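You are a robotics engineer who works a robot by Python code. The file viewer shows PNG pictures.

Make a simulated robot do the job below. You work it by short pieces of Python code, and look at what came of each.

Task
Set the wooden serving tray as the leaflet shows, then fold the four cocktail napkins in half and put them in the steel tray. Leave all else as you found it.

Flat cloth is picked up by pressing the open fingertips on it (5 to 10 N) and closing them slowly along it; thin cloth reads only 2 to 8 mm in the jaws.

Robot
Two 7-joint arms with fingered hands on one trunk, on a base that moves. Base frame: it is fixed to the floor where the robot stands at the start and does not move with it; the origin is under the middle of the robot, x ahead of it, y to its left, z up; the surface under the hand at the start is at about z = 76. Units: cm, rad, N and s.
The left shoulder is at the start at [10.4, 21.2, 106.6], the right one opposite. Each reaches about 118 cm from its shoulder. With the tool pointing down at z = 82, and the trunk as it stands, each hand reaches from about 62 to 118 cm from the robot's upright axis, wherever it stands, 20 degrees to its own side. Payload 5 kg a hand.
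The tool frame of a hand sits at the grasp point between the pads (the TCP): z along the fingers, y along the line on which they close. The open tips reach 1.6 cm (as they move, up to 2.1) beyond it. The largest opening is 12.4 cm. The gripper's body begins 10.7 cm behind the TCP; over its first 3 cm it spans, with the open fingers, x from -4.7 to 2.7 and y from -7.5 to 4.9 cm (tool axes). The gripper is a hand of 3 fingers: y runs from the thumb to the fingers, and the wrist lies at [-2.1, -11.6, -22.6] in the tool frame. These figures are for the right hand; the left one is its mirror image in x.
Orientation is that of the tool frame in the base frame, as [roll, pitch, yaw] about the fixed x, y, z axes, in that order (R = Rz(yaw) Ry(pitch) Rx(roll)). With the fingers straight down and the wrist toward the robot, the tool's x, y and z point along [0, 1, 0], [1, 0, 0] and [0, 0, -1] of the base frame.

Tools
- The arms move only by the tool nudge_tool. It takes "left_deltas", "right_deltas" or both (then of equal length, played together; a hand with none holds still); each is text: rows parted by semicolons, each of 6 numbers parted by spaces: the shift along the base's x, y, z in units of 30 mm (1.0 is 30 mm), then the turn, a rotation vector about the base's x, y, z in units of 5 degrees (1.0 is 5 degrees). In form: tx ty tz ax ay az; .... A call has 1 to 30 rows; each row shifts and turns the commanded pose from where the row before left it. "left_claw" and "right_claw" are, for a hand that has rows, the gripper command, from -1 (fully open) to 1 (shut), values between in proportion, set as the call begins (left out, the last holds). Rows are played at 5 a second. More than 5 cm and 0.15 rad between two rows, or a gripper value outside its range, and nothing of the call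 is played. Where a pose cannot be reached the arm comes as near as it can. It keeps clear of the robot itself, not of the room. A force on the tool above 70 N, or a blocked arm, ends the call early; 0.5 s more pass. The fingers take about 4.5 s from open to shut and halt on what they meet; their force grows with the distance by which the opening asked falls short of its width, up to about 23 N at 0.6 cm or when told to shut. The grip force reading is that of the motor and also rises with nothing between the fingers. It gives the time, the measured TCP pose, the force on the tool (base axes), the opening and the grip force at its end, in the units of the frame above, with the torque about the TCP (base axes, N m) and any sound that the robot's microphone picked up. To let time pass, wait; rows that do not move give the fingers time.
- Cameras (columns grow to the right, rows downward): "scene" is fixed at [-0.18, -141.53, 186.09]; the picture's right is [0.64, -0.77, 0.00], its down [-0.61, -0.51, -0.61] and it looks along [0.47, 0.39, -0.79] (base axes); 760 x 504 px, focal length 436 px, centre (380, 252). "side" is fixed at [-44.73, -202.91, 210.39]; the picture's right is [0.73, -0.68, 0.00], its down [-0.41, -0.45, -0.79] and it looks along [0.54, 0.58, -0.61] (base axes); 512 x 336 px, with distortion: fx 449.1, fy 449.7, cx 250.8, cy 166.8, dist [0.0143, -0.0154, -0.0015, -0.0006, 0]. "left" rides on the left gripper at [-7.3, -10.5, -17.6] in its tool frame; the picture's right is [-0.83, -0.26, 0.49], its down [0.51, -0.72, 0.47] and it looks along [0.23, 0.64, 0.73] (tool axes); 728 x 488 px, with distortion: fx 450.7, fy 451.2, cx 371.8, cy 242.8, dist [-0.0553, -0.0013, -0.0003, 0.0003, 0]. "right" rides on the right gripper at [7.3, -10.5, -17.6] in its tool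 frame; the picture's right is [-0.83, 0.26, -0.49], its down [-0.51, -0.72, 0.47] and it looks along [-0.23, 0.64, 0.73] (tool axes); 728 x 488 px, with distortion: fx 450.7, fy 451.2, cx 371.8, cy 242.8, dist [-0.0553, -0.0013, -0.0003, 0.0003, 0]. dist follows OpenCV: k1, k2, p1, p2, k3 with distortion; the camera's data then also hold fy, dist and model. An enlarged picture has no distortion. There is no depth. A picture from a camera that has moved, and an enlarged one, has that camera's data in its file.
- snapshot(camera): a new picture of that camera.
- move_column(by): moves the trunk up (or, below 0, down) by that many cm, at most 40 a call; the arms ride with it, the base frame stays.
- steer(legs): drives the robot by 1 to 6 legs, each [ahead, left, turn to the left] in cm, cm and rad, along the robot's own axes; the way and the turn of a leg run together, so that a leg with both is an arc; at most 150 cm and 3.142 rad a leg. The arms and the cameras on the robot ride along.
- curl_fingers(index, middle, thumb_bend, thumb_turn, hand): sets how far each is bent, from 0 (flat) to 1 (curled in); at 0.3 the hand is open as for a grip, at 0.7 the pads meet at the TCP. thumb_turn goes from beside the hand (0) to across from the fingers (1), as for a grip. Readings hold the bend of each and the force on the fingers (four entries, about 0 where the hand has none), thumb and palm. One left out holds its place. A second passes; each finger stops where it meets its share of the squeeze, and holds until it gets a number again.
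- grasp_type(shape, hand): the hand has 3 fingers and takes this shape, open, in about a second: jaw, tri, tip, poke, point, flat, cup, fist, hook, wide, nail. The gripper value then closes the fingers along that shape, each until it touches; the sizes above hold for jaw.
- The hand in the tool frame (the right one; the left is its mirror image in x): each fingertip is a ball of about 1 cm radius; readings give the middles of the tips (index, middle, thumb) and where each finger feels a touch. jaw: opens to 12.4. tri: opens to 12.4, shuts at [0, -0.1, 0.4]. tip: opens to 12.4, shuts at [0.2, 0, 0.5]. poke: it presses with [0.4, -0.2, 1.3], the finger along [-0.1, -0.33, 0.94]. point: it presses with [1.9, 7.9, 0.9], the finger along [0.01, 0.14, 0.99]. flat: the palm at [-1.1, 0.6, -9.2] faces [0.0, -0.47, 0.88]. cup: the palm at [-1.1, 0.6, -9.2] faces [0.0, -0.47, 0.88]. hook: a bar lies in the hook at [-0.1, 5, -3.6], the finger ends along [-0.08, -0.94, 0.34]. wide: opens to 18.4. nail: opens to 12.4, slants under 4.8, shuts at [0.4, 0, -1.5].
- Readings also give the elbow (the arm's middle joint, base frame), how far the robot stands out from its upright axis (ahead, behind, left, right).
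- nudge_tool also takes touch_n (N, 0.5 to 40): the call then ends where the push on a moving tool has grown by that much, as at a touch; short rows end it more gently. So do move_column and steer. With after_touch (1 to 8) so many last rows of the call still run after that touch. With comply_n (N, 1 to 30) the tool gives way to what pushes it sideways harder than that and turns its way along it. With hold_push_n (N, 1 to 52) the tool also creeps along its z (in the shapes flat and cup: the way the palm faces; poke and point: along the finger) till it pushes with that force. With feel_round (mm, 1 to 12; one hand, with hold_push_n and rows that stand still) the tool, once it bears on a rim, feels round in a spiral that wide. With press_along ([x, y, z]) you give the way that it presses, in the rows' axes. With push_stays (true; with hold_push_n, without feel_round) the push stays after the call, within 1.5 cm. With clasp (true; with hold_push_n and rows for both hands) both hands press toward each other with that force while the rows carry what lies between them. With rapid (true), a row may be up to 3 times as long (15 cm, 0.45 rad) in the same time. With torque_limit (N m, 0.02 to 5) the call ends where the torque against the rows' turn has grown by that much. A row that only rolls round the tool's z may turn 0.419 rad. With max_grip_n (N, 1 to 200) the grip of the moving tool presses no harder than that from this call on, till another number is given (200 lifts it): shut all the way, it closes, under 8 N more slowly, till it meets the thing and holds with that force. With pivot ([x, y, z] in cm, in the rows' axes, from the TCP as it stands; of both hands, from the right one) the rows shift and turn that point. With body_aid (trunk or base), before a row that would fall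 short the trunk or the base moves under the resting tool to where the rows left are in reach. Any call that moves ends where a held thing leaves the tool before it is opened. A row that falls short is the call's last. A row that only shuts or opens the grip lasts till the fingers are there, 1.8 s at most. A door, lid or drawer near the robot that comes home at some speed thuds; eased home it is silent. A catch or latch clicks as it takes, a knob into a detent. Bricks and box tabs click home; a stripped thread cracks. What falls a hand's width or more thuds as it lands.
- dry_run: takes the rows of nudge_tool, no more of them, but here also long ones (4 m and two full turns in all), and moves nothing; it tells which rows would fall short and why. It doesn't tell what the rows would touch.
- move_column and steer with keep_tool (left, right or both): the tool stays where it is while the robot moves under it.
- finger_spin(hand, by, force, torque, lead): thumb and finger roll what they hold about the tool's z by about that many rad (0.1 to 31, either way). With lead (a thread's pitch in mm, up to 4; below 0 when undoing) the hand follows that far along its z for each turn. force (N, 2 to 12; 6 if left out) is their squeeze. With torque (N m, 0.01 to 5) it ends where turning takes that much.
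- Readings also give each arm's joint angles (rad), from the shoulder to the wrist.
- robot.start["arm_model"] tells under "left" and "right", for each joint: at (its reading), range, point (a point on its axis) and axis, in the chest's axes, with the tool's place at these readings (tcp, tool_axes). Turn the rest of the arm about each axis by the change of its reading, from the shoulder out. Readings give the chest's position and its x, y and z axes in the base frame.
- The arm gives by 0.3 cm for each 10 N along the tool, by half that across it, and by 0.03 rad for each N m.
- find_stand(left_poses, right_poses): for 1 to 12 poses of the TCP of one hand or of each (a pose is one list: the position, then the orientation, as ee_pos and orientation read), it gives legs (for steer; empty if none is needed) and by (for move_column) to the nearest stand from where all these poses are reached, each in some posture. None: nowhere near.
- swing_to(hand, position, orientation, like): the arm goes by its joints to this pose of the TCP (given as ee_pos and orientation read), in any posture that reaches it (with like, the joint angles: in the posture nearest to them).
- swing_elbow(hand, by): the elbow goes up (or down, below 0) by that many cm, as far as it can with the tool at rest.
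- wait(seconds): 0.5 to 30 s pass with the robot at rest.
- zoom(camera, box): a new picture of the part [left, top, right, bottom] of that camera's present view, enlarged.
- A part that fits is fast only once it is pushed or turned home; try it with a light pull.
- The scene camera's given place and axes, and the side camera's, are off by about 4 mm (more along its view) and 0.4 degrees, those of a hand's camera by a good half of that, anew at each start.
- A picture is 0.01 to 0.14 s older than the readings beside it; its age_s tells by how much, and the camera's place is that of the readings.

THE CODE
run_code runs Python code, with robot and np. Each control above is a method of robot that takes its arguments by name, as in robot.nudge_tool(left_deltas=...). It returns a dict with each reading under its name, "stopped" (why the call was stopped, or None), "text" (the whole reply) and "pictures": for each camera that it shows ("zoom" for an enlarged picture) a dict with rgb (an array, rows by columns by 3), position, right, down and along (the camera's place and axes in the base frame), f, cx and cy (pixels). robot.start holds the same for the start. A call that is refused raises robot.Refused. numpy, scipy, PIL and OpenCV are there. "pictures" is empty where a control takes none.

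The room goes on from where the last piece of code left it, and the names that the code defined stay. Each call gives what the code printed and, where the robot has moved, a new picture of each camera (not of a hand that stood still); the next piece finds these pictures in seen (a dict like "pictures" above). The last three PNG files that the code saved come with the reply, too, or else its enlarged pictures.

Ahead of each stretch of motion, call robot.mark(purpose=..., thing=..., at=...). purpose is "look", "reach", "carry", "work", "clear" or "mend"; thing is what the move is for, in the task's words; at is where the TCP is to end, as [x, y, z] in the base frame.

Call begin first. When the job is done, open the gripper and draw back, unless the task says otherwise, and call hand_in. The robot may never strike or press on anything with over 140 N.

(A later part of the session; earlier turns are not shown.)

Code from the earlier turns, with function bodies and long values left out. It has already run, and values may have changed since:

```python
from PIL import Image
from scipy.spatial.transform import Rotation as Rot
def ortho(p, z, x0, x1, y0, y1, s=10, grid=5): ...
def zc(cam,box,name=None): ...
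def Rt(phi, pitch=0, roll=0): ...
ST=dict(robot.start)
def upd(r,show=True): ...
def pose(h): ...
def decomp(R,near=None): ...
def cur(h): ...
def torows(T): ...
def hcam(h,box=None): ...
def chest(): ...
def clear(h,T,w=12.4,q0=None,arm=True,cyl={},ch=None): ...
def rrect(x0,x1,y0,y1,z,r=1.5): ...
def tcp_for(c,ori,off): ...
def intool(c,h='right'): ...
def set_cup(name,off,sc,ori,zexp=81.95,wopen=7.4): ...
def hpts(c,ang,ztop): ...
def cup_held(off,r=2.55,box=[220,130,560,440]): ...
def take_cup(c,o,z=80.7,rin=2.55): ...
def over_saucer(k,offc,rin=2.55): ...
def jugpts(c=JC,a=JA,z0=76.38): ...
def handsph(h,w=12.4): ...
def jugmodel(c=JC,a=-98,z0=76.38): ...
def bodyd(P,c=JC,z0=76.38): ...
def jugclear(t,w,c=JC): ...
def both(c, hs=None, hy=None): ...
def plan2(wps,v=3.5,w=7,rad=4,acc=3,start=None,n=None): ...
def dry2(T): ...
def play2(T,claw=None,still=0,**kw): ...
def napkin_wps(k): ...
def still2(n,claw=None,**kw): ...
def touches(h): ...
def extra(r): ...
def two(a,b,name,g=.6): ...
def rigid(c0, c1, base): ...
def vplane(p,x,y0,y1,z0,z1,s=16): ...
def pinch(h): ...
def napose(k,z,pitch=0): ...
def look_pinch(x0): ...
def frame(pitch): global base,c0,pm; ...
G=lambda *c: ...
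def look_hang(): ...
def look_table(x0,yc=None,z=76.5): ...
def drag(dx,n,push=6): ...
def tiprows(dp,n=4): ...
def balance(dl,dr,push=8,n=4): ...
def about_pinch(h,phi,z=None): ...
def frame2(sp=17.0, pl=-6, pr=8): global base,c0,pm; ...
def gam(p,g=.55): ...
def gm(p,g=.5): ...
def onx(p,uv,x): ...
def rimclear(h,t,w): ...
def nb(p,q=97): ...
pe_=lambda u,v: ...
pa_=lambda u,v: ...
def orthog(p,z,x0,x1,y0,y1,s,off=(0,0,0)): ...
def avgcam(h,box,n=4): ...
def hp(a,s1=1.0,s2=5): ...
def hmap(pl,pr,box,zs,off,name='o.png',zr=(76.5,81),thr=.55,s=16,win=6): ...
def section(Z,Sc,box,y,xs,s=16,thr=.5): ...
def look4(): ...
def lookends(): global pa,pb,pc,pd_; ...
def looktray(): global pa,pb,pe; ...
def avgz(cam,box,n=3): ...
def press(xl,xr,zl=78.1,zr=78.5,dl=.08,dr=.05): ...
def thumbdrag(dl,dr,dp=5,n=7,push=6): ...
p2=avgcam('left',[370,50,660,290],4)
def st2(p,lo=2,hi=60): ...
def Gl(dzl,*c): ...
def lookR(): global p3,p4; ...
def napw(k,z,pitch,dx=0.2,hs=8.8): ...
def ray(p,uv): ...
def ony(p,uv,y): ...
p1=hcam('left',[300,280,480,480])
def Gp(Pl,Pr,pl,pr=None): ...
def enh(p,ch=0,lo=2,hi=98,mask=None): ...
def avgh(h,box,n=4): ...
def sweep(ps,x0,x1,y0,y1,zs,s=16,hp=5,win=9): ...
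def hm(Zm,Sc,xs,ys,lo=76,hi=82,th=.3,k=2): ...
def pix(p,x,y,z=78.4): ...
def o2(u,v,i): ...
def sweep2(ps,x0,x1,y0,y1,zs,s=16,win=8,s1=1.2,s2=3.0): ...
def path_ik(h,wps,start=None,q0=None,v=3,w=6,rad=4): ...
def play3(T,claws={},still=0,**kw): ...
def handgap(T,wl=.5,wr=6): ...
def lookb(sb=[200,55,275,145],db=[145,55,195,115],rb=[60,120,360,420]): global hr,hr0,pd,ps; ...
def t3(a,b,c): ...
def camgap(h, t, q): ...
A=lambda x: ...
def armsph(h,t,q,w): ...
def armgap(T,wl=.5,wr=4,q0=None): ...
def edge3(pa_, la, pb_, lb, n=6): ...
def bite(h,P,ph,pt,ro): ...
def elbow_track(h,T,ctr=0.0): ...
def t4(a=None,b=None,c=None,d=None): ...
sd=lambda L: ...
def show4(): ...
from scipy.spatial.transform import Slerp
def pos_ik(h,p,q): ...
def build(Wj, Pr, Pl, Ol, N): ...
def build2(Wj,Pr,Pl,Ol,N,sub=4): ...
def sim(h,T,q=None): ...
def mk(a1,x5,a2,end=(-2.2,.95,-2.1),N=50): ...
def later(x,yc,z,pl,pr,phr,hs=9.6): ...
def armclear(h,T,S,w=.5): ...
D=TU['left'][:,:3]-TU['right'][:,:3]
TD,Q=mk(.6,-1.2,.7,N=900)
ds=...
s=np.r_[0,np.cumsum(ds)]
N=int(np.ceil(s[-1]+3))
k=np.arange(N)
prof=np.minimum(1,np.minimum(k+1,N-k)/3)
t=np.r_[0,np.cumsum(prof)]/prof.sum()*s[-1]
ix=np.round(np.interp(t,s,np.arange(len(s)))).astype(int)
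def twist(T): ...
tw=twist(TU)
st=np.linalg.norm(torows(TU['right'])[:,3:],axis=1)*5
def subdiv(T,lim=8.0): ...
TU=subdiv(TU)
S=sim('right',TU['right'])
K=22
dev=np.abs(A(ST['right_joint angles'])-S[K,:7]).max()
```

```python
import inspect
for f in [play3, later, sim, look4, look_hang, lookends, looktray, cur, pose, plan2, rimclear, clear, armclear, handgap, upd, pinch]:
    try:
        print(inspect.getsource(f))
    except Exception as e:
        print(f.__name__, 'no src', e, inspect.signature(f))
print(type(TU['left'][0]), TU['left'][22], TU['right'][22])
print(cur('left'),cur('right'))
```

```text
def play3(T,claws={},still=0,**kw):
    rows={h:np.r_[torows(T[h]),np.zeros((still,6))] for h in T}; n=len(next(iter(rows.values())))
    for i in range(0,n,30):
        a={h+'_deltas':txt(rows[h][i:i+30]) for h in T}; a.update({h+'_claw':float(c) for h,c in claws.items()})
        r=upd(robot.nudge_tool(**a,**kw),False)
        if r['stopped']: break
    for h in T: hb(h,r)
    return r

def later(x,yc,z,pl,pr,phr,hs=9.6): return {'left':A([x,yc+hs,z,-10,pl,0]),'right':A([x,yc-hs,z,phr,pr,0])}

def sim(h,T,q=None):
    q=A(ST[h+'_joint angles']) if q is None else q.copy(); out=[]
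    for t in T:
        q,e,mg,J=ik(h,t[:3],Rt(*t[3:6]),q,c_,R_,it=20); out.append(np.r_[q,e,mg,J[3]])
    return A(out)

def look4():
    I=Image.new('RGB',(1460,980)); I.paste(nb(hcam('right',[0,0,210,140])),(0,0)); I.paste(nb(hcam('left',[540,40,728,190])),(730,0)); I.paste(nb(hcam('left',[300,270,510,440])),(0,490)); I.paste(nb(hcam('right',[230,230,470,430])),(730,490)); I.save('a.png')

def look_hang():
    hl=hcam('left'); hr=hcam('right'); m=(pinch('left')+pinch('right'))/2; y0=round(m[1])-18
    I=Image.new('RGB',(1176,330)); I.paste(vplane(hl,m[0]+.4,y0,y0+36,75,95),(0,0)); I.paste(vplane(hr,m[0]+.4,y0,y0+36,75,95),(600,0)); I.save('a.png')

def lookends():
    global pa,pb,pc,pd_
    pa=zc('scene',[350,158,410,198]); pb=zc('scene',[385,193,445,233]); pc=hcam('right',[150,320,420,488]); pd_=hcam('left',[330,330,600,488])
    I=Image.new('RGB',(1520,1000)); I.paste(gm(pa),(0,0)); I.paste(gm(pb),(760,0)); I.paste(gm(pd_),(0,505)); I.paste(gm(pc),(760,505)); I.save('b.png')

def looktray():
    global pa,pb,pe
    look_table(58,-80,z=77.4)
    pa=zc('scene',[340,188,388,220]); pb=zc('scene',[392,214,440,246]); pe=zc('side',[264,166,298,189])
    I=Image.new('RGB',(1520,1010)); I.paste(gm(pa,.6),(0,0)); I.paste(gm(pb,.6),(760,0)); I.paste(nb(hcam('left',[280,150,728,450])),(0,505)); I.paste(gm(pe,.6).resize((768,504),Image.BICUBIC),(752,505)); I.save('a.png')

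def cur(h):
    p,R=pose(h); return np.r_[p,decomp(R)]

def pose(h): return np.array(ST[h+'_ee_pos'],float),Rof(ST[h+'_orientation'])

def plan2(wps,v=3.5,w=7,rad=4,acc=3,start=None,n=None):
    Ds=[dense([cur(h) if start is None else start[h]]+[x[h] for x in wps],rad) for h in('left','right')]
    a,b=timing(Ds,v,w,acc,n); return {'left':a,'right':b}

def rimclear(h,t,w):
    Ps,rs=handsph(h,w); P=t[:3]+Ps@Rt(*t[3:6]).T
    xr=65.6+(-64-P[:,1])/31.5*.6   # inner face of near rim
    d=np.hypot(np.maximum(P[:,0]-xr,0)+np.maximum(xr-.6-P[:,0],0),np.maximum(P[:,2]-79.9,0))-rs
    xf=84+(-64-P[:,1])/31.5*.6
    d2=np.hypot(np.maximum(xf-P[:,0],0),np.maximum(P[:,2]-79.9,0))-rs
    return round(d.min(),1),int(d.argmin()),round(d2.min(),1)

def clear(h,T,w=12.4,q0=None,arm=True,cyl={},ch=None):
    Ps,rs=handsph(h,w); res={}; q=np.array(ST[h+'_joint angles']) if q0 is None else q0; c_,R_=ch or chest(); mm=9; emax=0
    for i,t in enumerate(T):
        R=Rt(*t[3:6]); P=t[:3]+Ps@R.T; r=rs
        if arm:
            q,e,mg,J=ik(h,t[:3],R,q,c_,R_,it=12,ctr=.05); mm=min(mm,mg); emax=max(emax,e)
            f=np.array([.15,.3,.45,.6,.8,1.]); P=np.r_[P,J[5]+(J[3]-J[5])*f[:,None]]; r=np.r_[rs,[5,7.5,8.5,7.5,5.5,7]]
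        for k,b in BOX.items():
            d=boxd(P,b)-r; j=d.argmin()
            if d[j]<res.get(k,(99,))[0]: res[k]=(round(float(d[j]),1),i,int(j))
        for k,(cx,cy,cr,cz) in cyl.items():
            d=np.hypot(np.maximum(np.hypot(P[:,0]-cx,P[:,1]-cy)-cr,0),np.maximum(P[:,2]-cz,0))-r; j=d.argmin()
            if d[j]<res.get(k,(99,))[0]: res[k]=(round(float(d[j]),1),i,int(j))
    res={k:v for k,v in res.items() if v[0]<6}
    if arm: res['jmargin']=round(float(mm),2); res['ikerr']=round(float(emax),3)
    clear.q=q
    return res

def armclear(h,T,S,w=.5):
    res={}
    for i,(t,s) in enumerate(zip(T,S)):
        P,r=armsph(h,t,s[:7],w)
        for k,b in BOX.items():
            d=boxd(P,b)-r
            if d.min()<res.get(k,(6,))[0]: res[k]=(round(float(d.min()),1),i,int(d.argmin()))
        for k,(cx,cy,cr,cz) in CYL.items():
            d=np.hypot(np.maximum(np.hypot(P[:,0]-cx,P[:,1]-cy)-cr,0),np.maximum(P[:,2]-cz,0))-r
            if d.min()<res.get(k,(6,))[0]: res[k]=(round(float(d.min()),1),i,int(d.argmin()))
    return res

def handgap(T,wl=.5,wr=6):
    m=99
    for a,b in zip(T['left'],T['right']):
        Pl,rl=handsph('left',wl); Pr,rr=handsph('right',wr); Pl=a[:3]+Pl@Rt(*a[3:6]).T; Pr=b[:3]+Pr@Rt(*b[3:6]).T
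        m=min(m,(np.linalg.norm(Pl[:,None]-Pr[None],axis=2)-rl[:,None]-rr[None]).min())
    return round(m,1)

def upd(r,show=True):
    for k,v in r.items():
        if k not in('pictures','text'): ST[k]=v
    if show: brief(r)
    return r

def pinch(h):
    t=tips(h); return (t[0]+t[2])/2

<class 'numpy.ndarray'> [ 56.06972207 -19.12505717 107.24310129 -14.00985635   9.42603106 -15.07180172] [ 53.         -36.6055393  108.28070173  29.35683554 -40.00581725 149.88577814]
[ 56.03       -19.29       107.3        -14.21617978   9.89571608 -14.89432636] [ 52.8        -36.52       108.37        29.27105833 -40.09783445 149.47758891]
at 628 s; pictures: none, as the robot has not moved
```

```python
np.set_printoptions(precision=1,suppress=True,linewidth=170)
for i in range(22,len(TU['left']),2):
    print(i,TU['left'][i],TU['right'][i],round(np.linalg.norm(TU['left'][i][:3]-TU['right'][i][:3]),1))
print({k:v for k,v in ST.items() if 'force' in k or 'open' in k})
for c in ['scene','side','left','right']:
    r=robot.snapshot(camera=c); Image.fromarray(r['pictures'][c]['rgb']).save('s_'+c+'.png') if c!='side' else None
```

```text
22 [ 56.1 -19.1 107.2 -14.    9.4 -15.1] [ 53.  -36.6 108.3  29.4 -40.  149.9] 17.8
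24 [ 56.  -19.5 107.5 -13.1   9.9 -12.2] [ 53.  -37.  108.   20.6 -29.1 140.7] 17.8
26 [ 56.  -19.9 107.4 -12.1  10.9  -9.4] [ 53.1 -37.4 107.7  17.4 -21.4 128.8] 17.8
28 [ 56.  -20.2 107.2 -11.5  11.7  -7.4] [ 53.3 -37.7 107.4  18.2 -16.3 116.4] 17.7
30 [ 56.  -20.5 107.  -11.   12.   -6. ] [ 53.5 -38.  107.   20.1 -14.9 114.4] 17.7
32 [ 56.  -20.5 107.  -10.9  12.   -5.8] [ 53.5 -38.1 106.9  20.  -12.7 105.4] 17.7
34 [ 56.  -20.7 106.7 -10.7  12.   -5.1] [ 53.7 -38.2 106.6  21.4  -9.8  92.8] 17.7
36 [ 56.  -20.9 106.2 -10.4  12.   -4.5] [ 53.9 -38.5 106.1  23.7  -8.3  80.2] 17.7
38 [ 56.  -21.1 105.6 -10.1  12.   -3.8] [ 54.2 -38.7 105.6  26.   -7.6  67.3] 17.7
40 [ 56.  -21.4 104.8 -10.   12.   -2.8] [ 54.6 -39.1 104.8  27.8  -5.7  54.1] 17.8
42 [ 56.1 -21.6 104.  -10.   12.   -1.2] [ 55.  -39.5 104.   29.8  -0.7  41.9] 17.9
44 [ 56.3 -21.9 103.1 -10.   12.   -0. ] [ 55.4 -39.9 103.1  33.2   4.8  29.6] 18.0
46 [ 56.4 -22.3 102.6 -10.   12.   -0. ] [ 55.7 -40.3 102.6  37.3   8.1  16.7] 18.1
48 [ 56.5 -22.8 102.1 -10.   12.   -0. ] [ 55.9 -40.8 102.1  41.4   9.7   3.1] 18.0
50 [ 56.5 -23.  102.  -10.   12.   -0. ] [ 56.  -41.  102.   43.3  10.   -3.7] 18.0
{'left_contact_force': [-0.8, -4.8, 1.3], 'left_finger_force': 23.0, 'left_finger forces': [0.0, 0.1, 0.1, 0.0, 0.0, 0.0], 'right_contact_force': [1.2, 7.3, -0.1], 'right_finger_force': 22.8, 'right_finger forces': [0.0, 0.0, 0.1, 0.1, 0.0, 0.0], 'left_mean force': [0.31, -0.03, 1.11], 'right_mean force': [0.32, -0.7, -0.47]}
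at 628 s; pictures: s_scene.png, s_left.png, s_right.png
```

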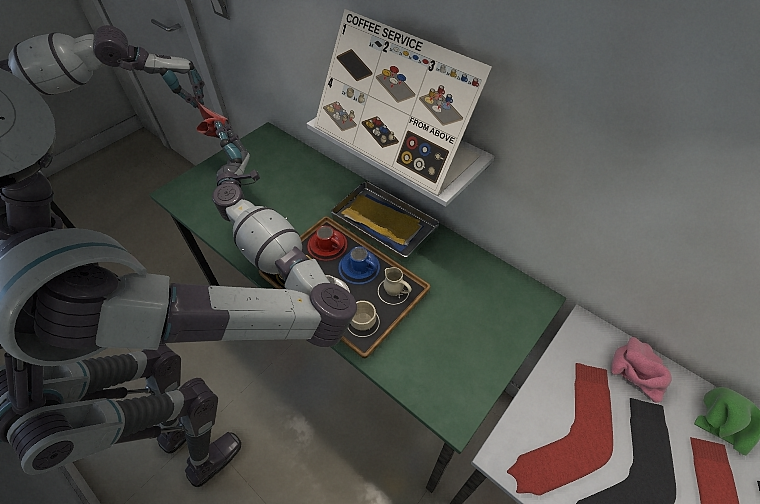

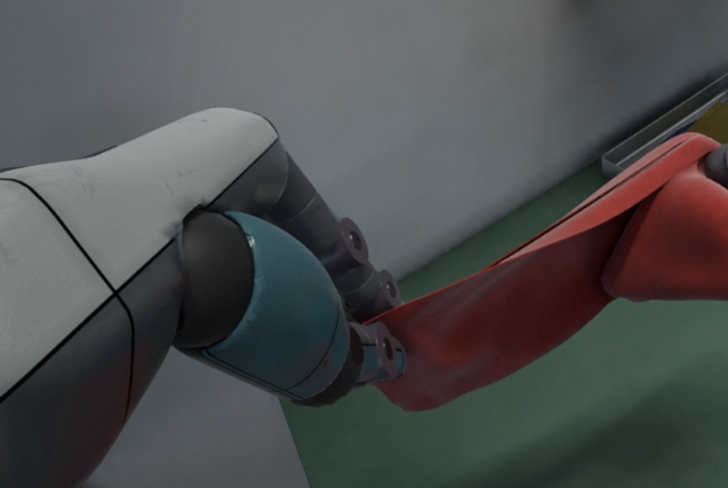

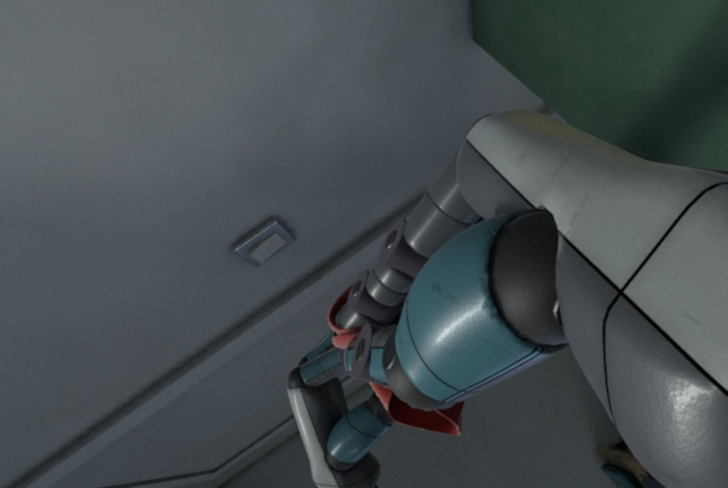

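```python
TU2={h:A(TU[h][22:]).copy() for h in TU}
n=len(TU2['left'])
off=np.minimum(np.arange(n)/2,1)*2.5
TU2['left'][:,1]-=off
print(handgap(TU2,.5,.5))
S2=sim('right',TU2['right']); np.set_printoptions(precision=2)
print(S2[::3])
print(armclear('right',TU2['right'],S2))
SL=sim('left',TU2['left']); print(SL[::7]); print(armclear('left',TU2['left'],SL))
```

```text
7.9
[[   1.46    0.58   -1.39    2.12   -0.63   -0.53   -1.95    0.      0.39   30.75  -99.23   96.85]
 [   1.38    0.58   -1.33    2.05   -0.99   -0.44   -1.98    0.      0.47   28.83  -99.15   94.22]
 [   1.46    0.64   -1.33    1.99   -1.16   -0.18   -1.99    0.      0.52   29.73 -101.89   98.14]
 [   1.39    0.63   -1.19    1.96   -1.29    0.03   -1.97    0.      0.55   28.44 -101.53   95.98]
 [   1.58    0.68   -1.29    1.94   -1.35    0.19   -2.      0.      0.57   31.43 -103.27  102.8 ]
 [   1.75    0.67   -1.35    1.9    -1.4     0.44   -2.06    0.      0.61   34.04 -103.    108.6 ]
 [   1.91    0.64   -1.43    1.88   -1.52    0.64   -2.09    0.      0.64   36.43 -101.52  114.42]
 [   2.02    0.61   -1.51    1.92   -1.75    0.73   -2.12    0.      0.6    37.53 -100.44  118.33]
 [   2.11    0.57   -1.58    1.97   -1.99    0.84   -2.14    0.      0.54   38.52  -98.8   121.73]
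 [   2.18    0.51   -1.65    2.03   -2.18    0.98   -2.15    0.      0.49   39.62  -96.26  124.84]]
{'ycup': (5.6, 3, 20), 'shelf': (4.5, 17, 16), 'leaflet': (4.5, 18, 16)}
[[  1.68   1.44  -1.01   2.04   1.54  -0.89   0.43   0.     0.47   5.29  13.31 118.92]
 [  1.71   1.38  -1.03   2.18   1.19  -0.99   0.7    0.     0.34   7.89  12.69 118.12]
 [  1.71   1.36  -1.04   2.2    1.12  -1.02   0.75   0.     0.31   8.59  12.48 117.75]
 [  1.68   1.33  -1.07   2.23   0.98  -1.07   0.81   0.     0.28  10.02  11.99 116.71]
 [  1.67   1.3   -1.08   2.23   0.93  -1.08   0.84   0.     0.28  11.16  11.54 115.89]]
{}
at 628 s; pictures: none, as the robot has not moved
```

```python
robot.mark(purpose='work',thing='red napkin',at=[56,-41,102])
r=play3({h:TU2[h][:17] for h in TU2})
print(r['stopped'],ST['left_contact_force'],ST['right_contact_force'],ST['right_joint angles'])
pa=zc('scene',[170,70,280,170]); pb=hcam('left',[330,100,728,440])
I=Image.new('RGB',(1400,700)); I.paste(gm(pa,.7),(0,0)); I.paste(nb(pb),(680,0)); I.save('a.png')
```

```text
t=631.4 left [56.06, -23.6, 105.6, -10.41, 12.39, -3.52] F [0.0, 0.4, 0.0] w 0.0 gf 23.0 ff [0.0, 0.0, 0.0, 0.1, 0.0, 0.0] stop: None
t=631.4 right [54.2, -38.82, 105.6, 26.03, -7.38, 67.59] F [-2.2, -1.4, 0.0] w 0.0 gf 22.9 ff [0.1, 0.1, 0.0, 0.1, 0.0, 0.0] stop: None
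None [0.0, 0.4, 0.0] [-2.2, -1.4, 0.0] [1.787, 0.663, -1.353, 1.89, -1.438, 0.522, -2.077]
at 632 s; pictures: scene, right, left, side, a.png
```

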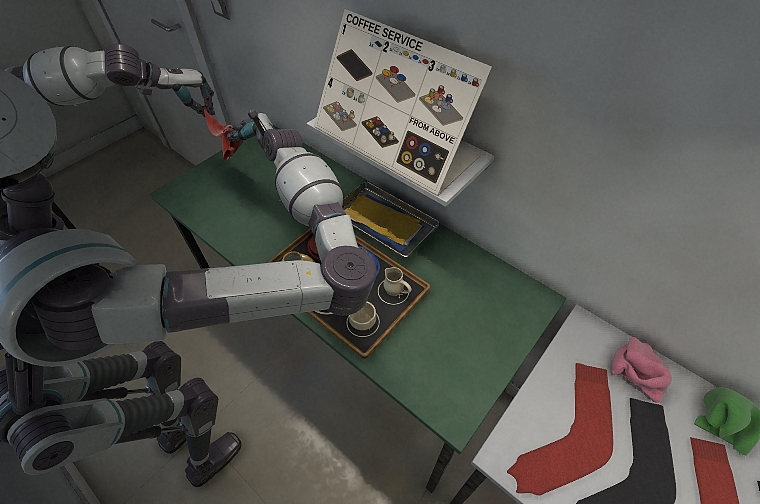

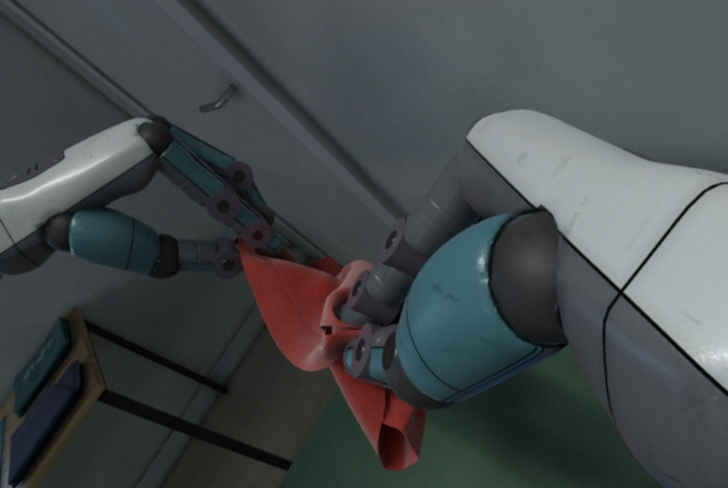

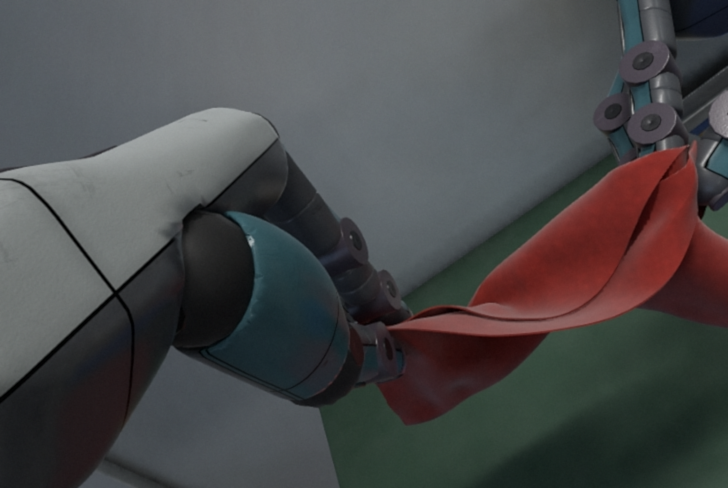

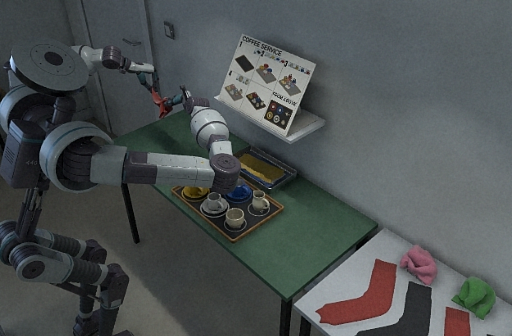

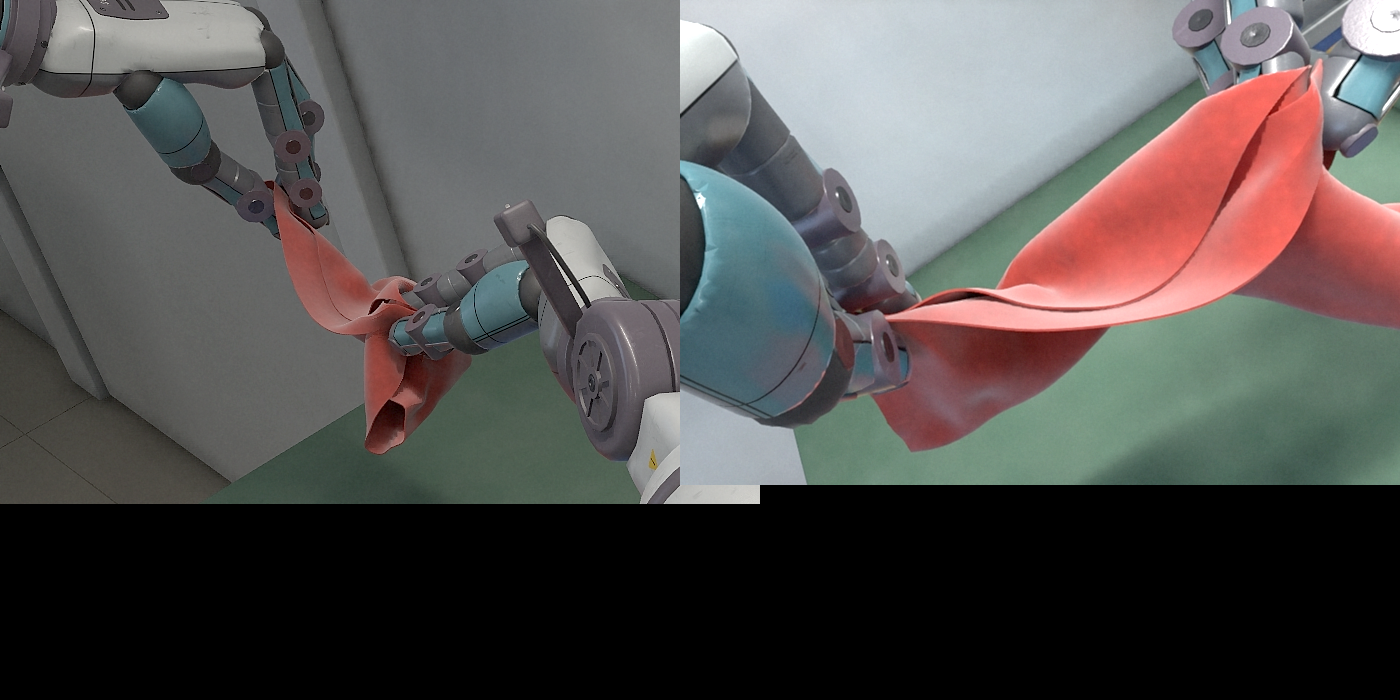

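```python
T={h:TU2[h][16:].copy() for h in TU2}
m=len(T['left']); T['left'][:,1]+=np.clip((np.arange(m)-3)/(m-4),0,1)*2.5
r=play3(T,still=2)
print(r['stopped'],ST['left_mean force'],ST['right_mean force'],ST['right_joint angles'])
pa=zc('scene',[170,70,290,170]); pb=hcam('left',[330,200,728,488]); pc=hcam('right',[0,200,430,488]); pd_=zc('side',[130,60,210,140])
I=Image.new('RGB',(1500,1000)); I.paste(gm(pa,.7),(0,0)); I.paste(nb(pb),(0,505)); I.paste(nb(pc),(750,505)); I.paste(gm(pd_,.7),(760,0)); I.save('a.png')
```

```text
t=638.1 left [56.55, -23.05, 101.98, -10.36, 12.07, 0.0] F [-0.5, 0.3, 0.1] w 0.0 gf 22.9 ff [0.1, 0.0, 0.1, 0.0, 0.0, 0.1] stop: None
t=638.1 right [56.02, -41.02, 102.09, 43.6, 10.1, -3.49] F [0.8, 0.4, -0.4] w 0.0 gf 23.0 ff [0.1, 0.0, 0.1, 0.0, 0.0, 0.0] stop: None
None [-0.37, 0.22, 0.11] [0.67, 0.33, -0.62] [2.171, 0.51, -1.632, 2.032, -2.204, 1.014, -2.171]
at 638 s; pictures: scene, right, left, side, a.png
```

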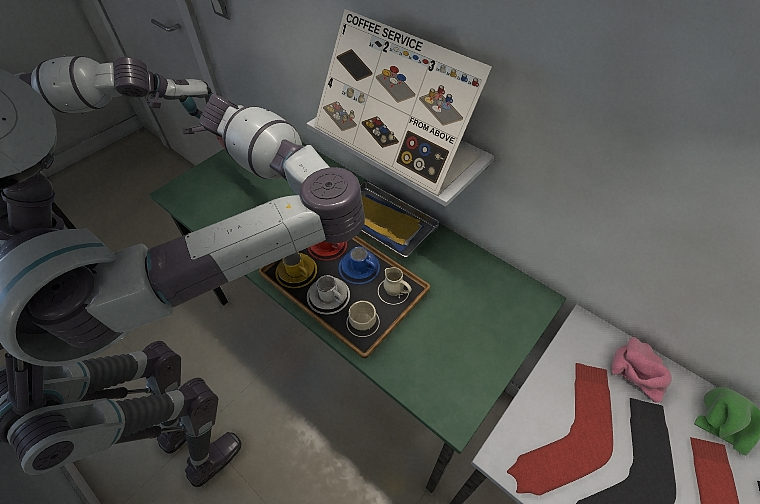

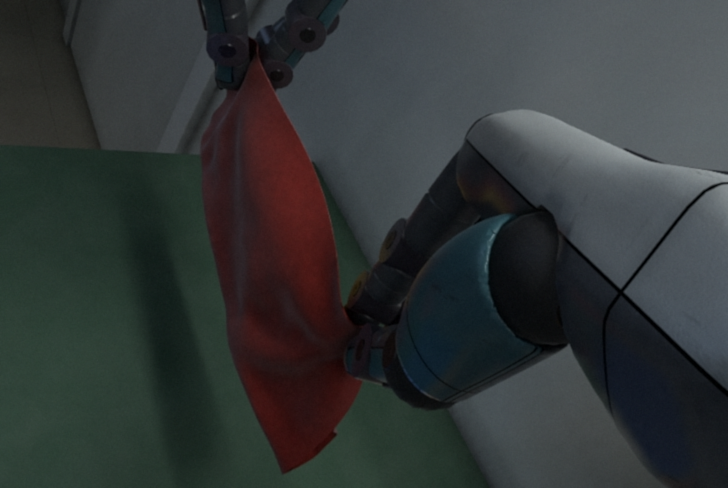

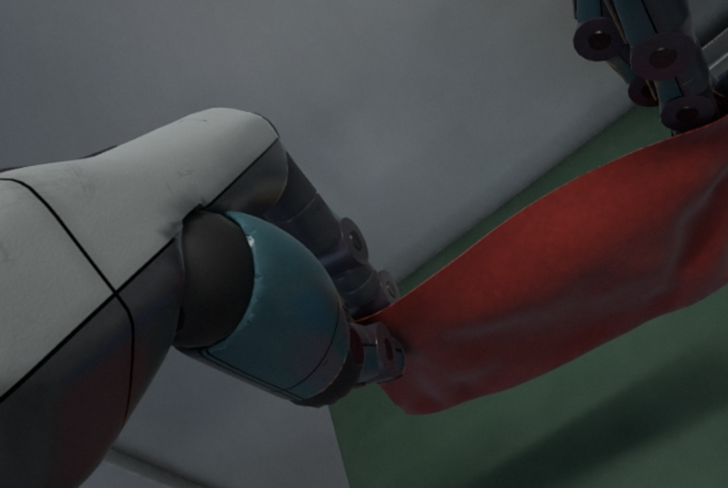

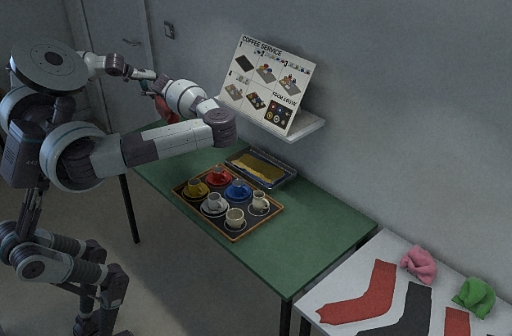

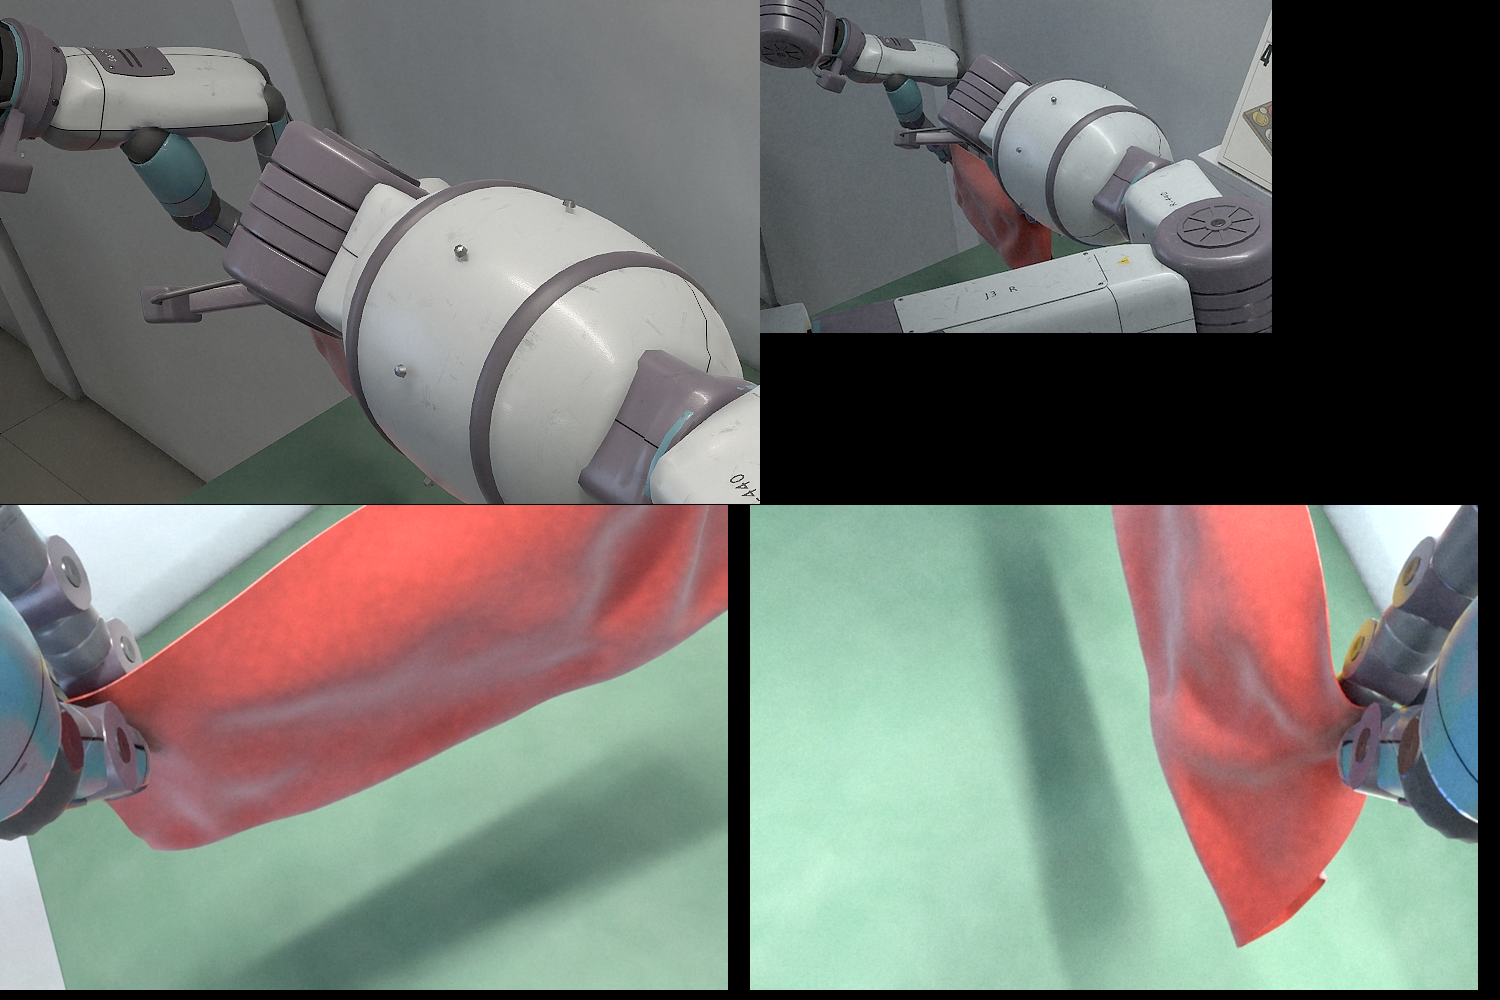

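```python
print(pinch('left'),pinch('right'))
hl=hcam('left'); hr=hcam('right'); m=(pinch('left')+pinch('right'))/2; y0=round(m[1])-18
a=vplane(hl,m[0]+.2,y0,y0+36,85,107); b=vplane(hr,m[0]+.2,y0,y0+36,85,107)
I=Image.new('RGB',(a.size[0]*2+20,a.size[1])); I.paste(a,(0,0)); I.paste(b,(a.size[0]+20,0)); I.save('a.png')
nb(hl,99).resize((1456,976),Image.BICUBIC).save('b.png'); nb(hr,99).resize((1456,976),Image.BICUBIC).save('c.png')
```

```text
[ 56.36 -23.62 101.48] [ 55.72 -40.93 101.68]
at 642 s; pictures: a.png, b.png, c.png
```

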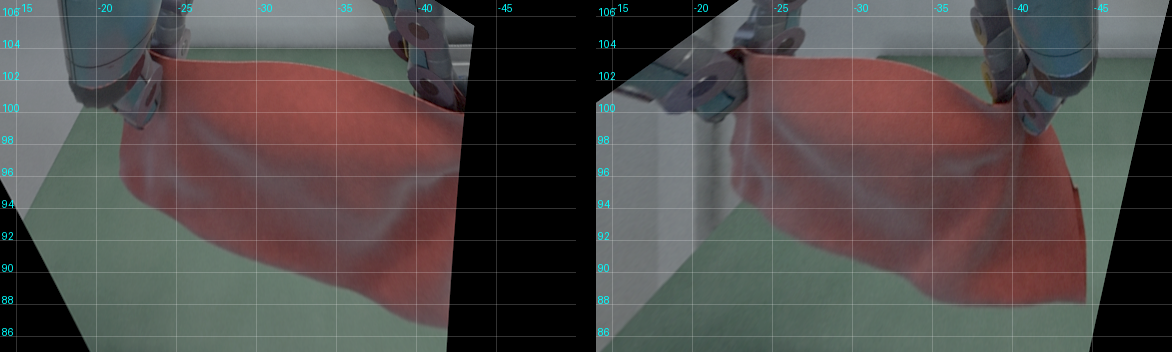

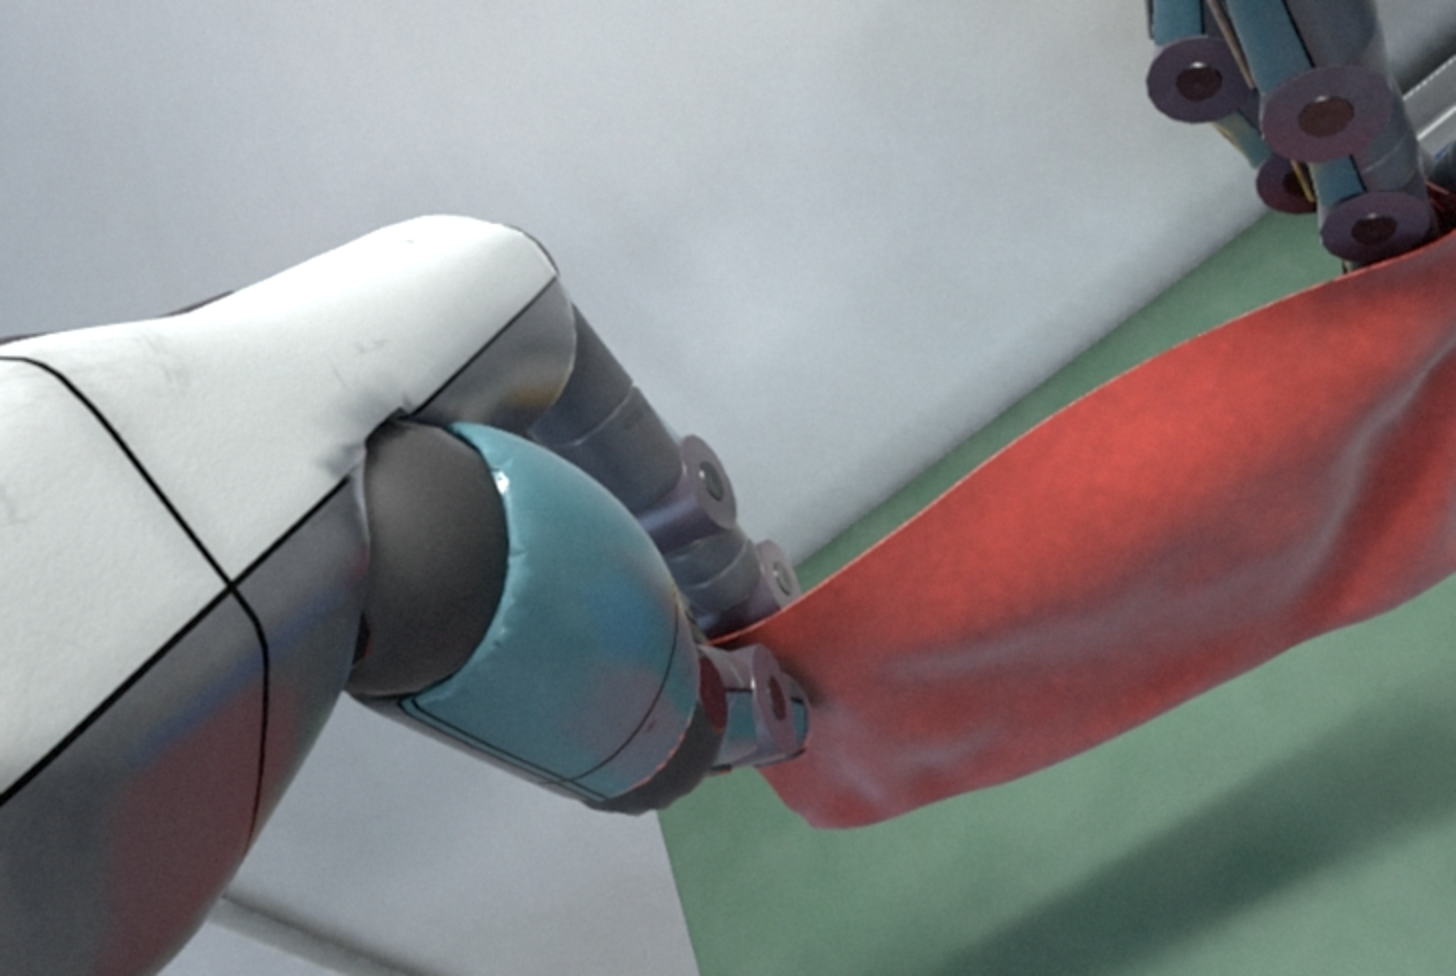

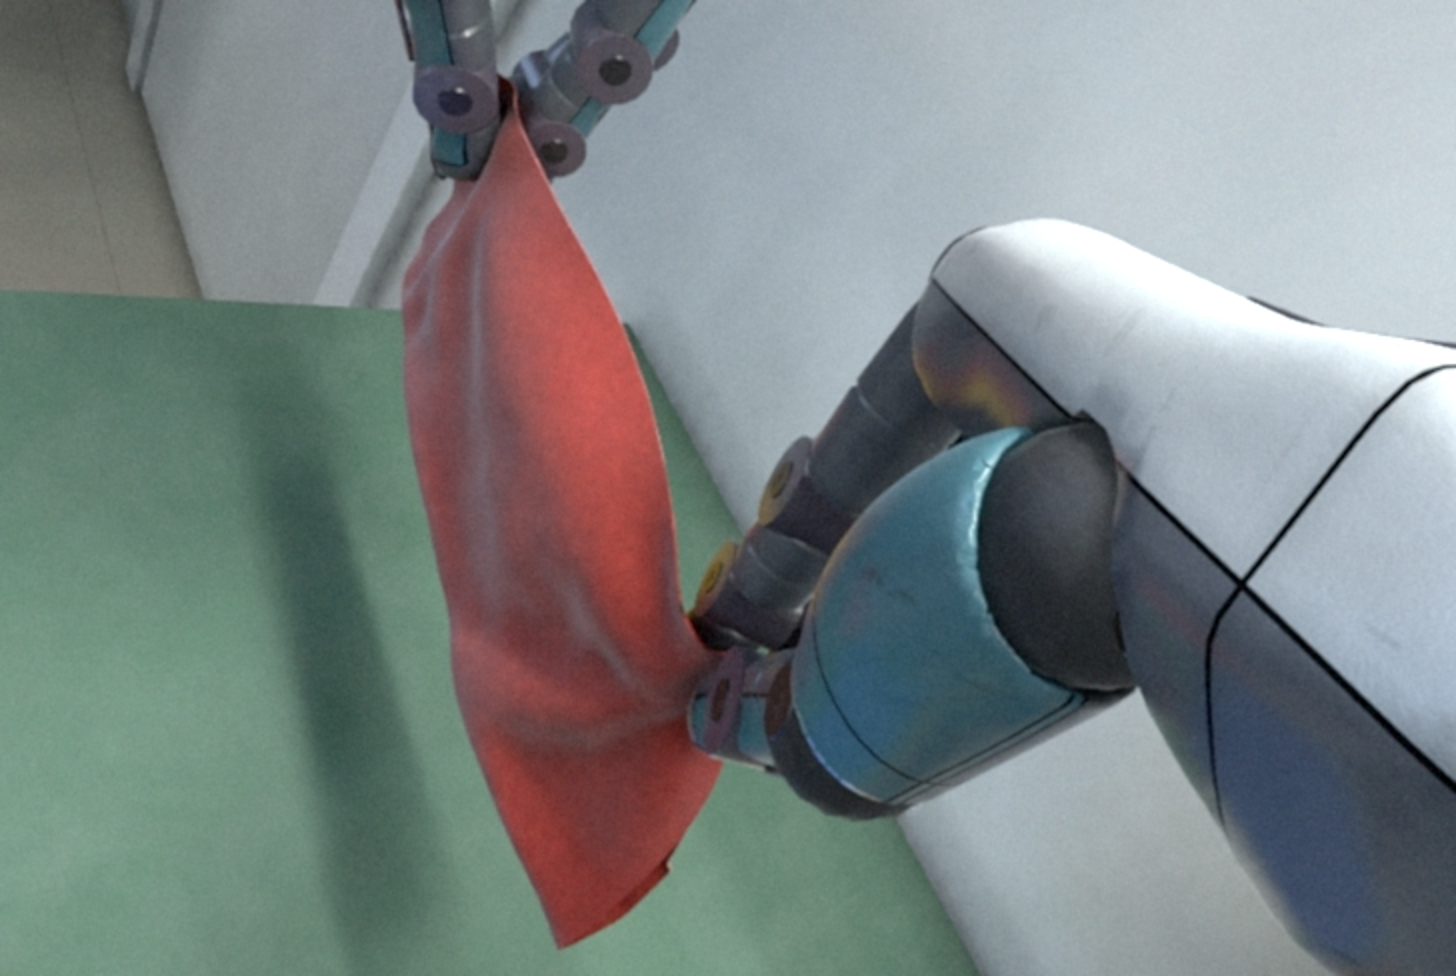

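```python
pd_=avgz('side',[148,84,193,132]) if True else None
print(pd_['rgb'].shape)
sc=zc('scene',[200,110,260,170])
a=vplane(pd_,56.2,y0,y0+36,85,107); b=vplane(sc,56.2,y0,y0+36,85,107)
I=Image.new('RGB',(1200,900)); I.paste(a,(0,0)); I.paste(b,(600,0)); I.paste(gm(pd_,.6),(0,360)); I.paste(gm(sc,.6),(600,360)); I.save('a.png')
print(hl['position'],hr['position'])
```

```text
(333, 512, 3)
[ 41.64 -27.8  117.08] [ 40.47 -44.18 117.  ]
at 646 s; pictures: a.png
```

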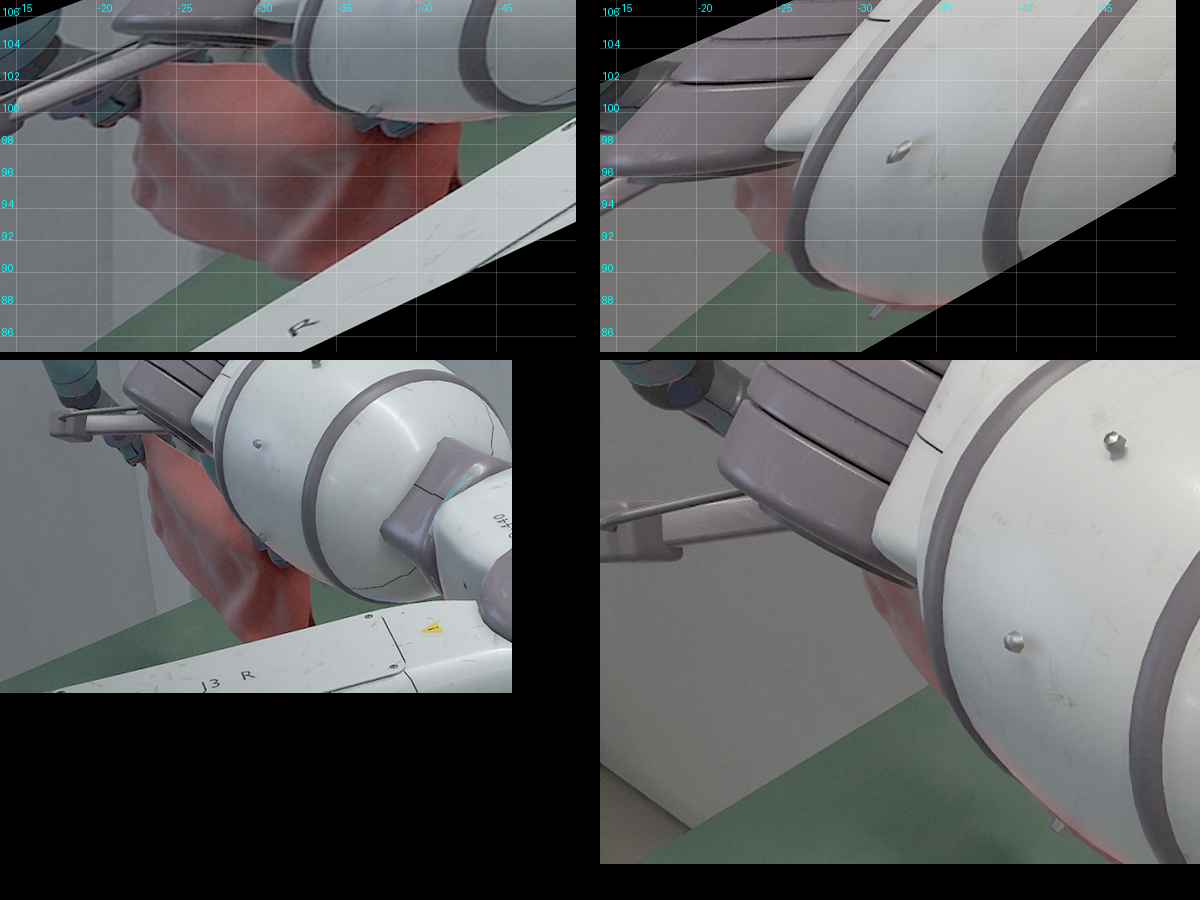

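```python
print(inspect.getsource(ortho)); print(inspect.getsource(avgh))
hl=avgh('left'); hr=avgh('right')
try:
    a=ortho(hl,45,87,-55,-5,76.35); b=ortho(hr,45,87,-55,-5,76.35)
    I=Image.new('RGB',(a.size[0]*2+10,a.size[1])); I.paste(a,(0,0)); I.paste(b,(a.size[0]+10,0)); I.save('a.png')
except Exception as e: print(e)
p1=avgh('left',[340,300,520,440]); p2=avgh('right',[170,10,320,170])
I=Image.new('RGB',(1460,490)); I.paste(nb(p1),(0,0)); I.paste(nb(p2),(730,0)); I.save('b.png')
```

```text
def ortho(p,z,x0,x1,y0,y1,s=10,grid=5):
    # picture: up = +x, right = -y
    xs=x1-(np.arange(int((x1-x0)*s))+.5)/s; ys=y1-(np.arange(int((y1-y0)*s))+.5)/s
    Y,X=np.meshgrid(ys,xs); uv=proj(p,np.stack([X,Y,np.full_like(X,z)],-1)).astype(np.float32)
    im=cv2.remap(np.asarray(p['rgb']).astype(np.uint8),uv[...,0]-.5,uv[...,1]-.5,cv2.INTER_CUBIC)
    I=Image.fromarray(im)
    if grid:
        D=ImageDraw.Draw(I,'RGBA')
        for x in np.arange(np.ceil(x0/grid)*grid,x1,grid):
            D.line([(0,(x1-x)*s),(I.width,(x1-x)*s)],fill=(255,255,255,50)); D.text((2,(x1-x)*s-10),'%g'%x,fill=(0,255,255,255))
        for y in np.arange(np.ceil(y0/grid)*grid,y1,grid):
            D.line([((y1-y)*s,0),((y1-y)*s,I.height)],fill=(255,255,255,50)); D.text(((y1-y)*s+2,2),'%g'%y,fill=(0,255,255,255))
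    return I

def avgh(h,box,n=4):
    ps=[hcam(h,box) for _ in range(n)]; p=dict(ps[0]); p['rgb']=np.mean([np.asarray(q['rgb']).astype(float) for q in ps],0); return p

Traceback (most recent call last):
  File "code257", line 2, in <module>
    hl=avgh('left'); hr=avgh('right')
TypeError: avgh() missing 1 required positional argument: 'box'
at 646 s; pictures: none, as the robot has not moved
```

```python
hl=avgh('left',None); hr=avgh('right',None)
a=ortho(hl,76.35,45,87,-55,-5,s=14); b=ortho(hr,76.35,45,87,-55,-5,s=14)
I=Image.new('RGB',(a.size[0]*2+10,a.size[1])); I.paste(a,(0,0)); I.paste(b,(a.size[0]+10,0)); I=Image.fromarray(np.clip(np.asarray(I)*2.2,0,255).astype(np.uint8)); I.save('a.png')
p1=avgh('left',[340,300,520,440]); p2=avgh('right',[170,10,320,170])
I=Image.new('RGB',(1460,490)); I.paste(nb(p1),(0,0)); I.paste(nb(p2),(730,0)); I.save('b.png')
```

```text
at 651 s; pictures: a.png, b.png
```

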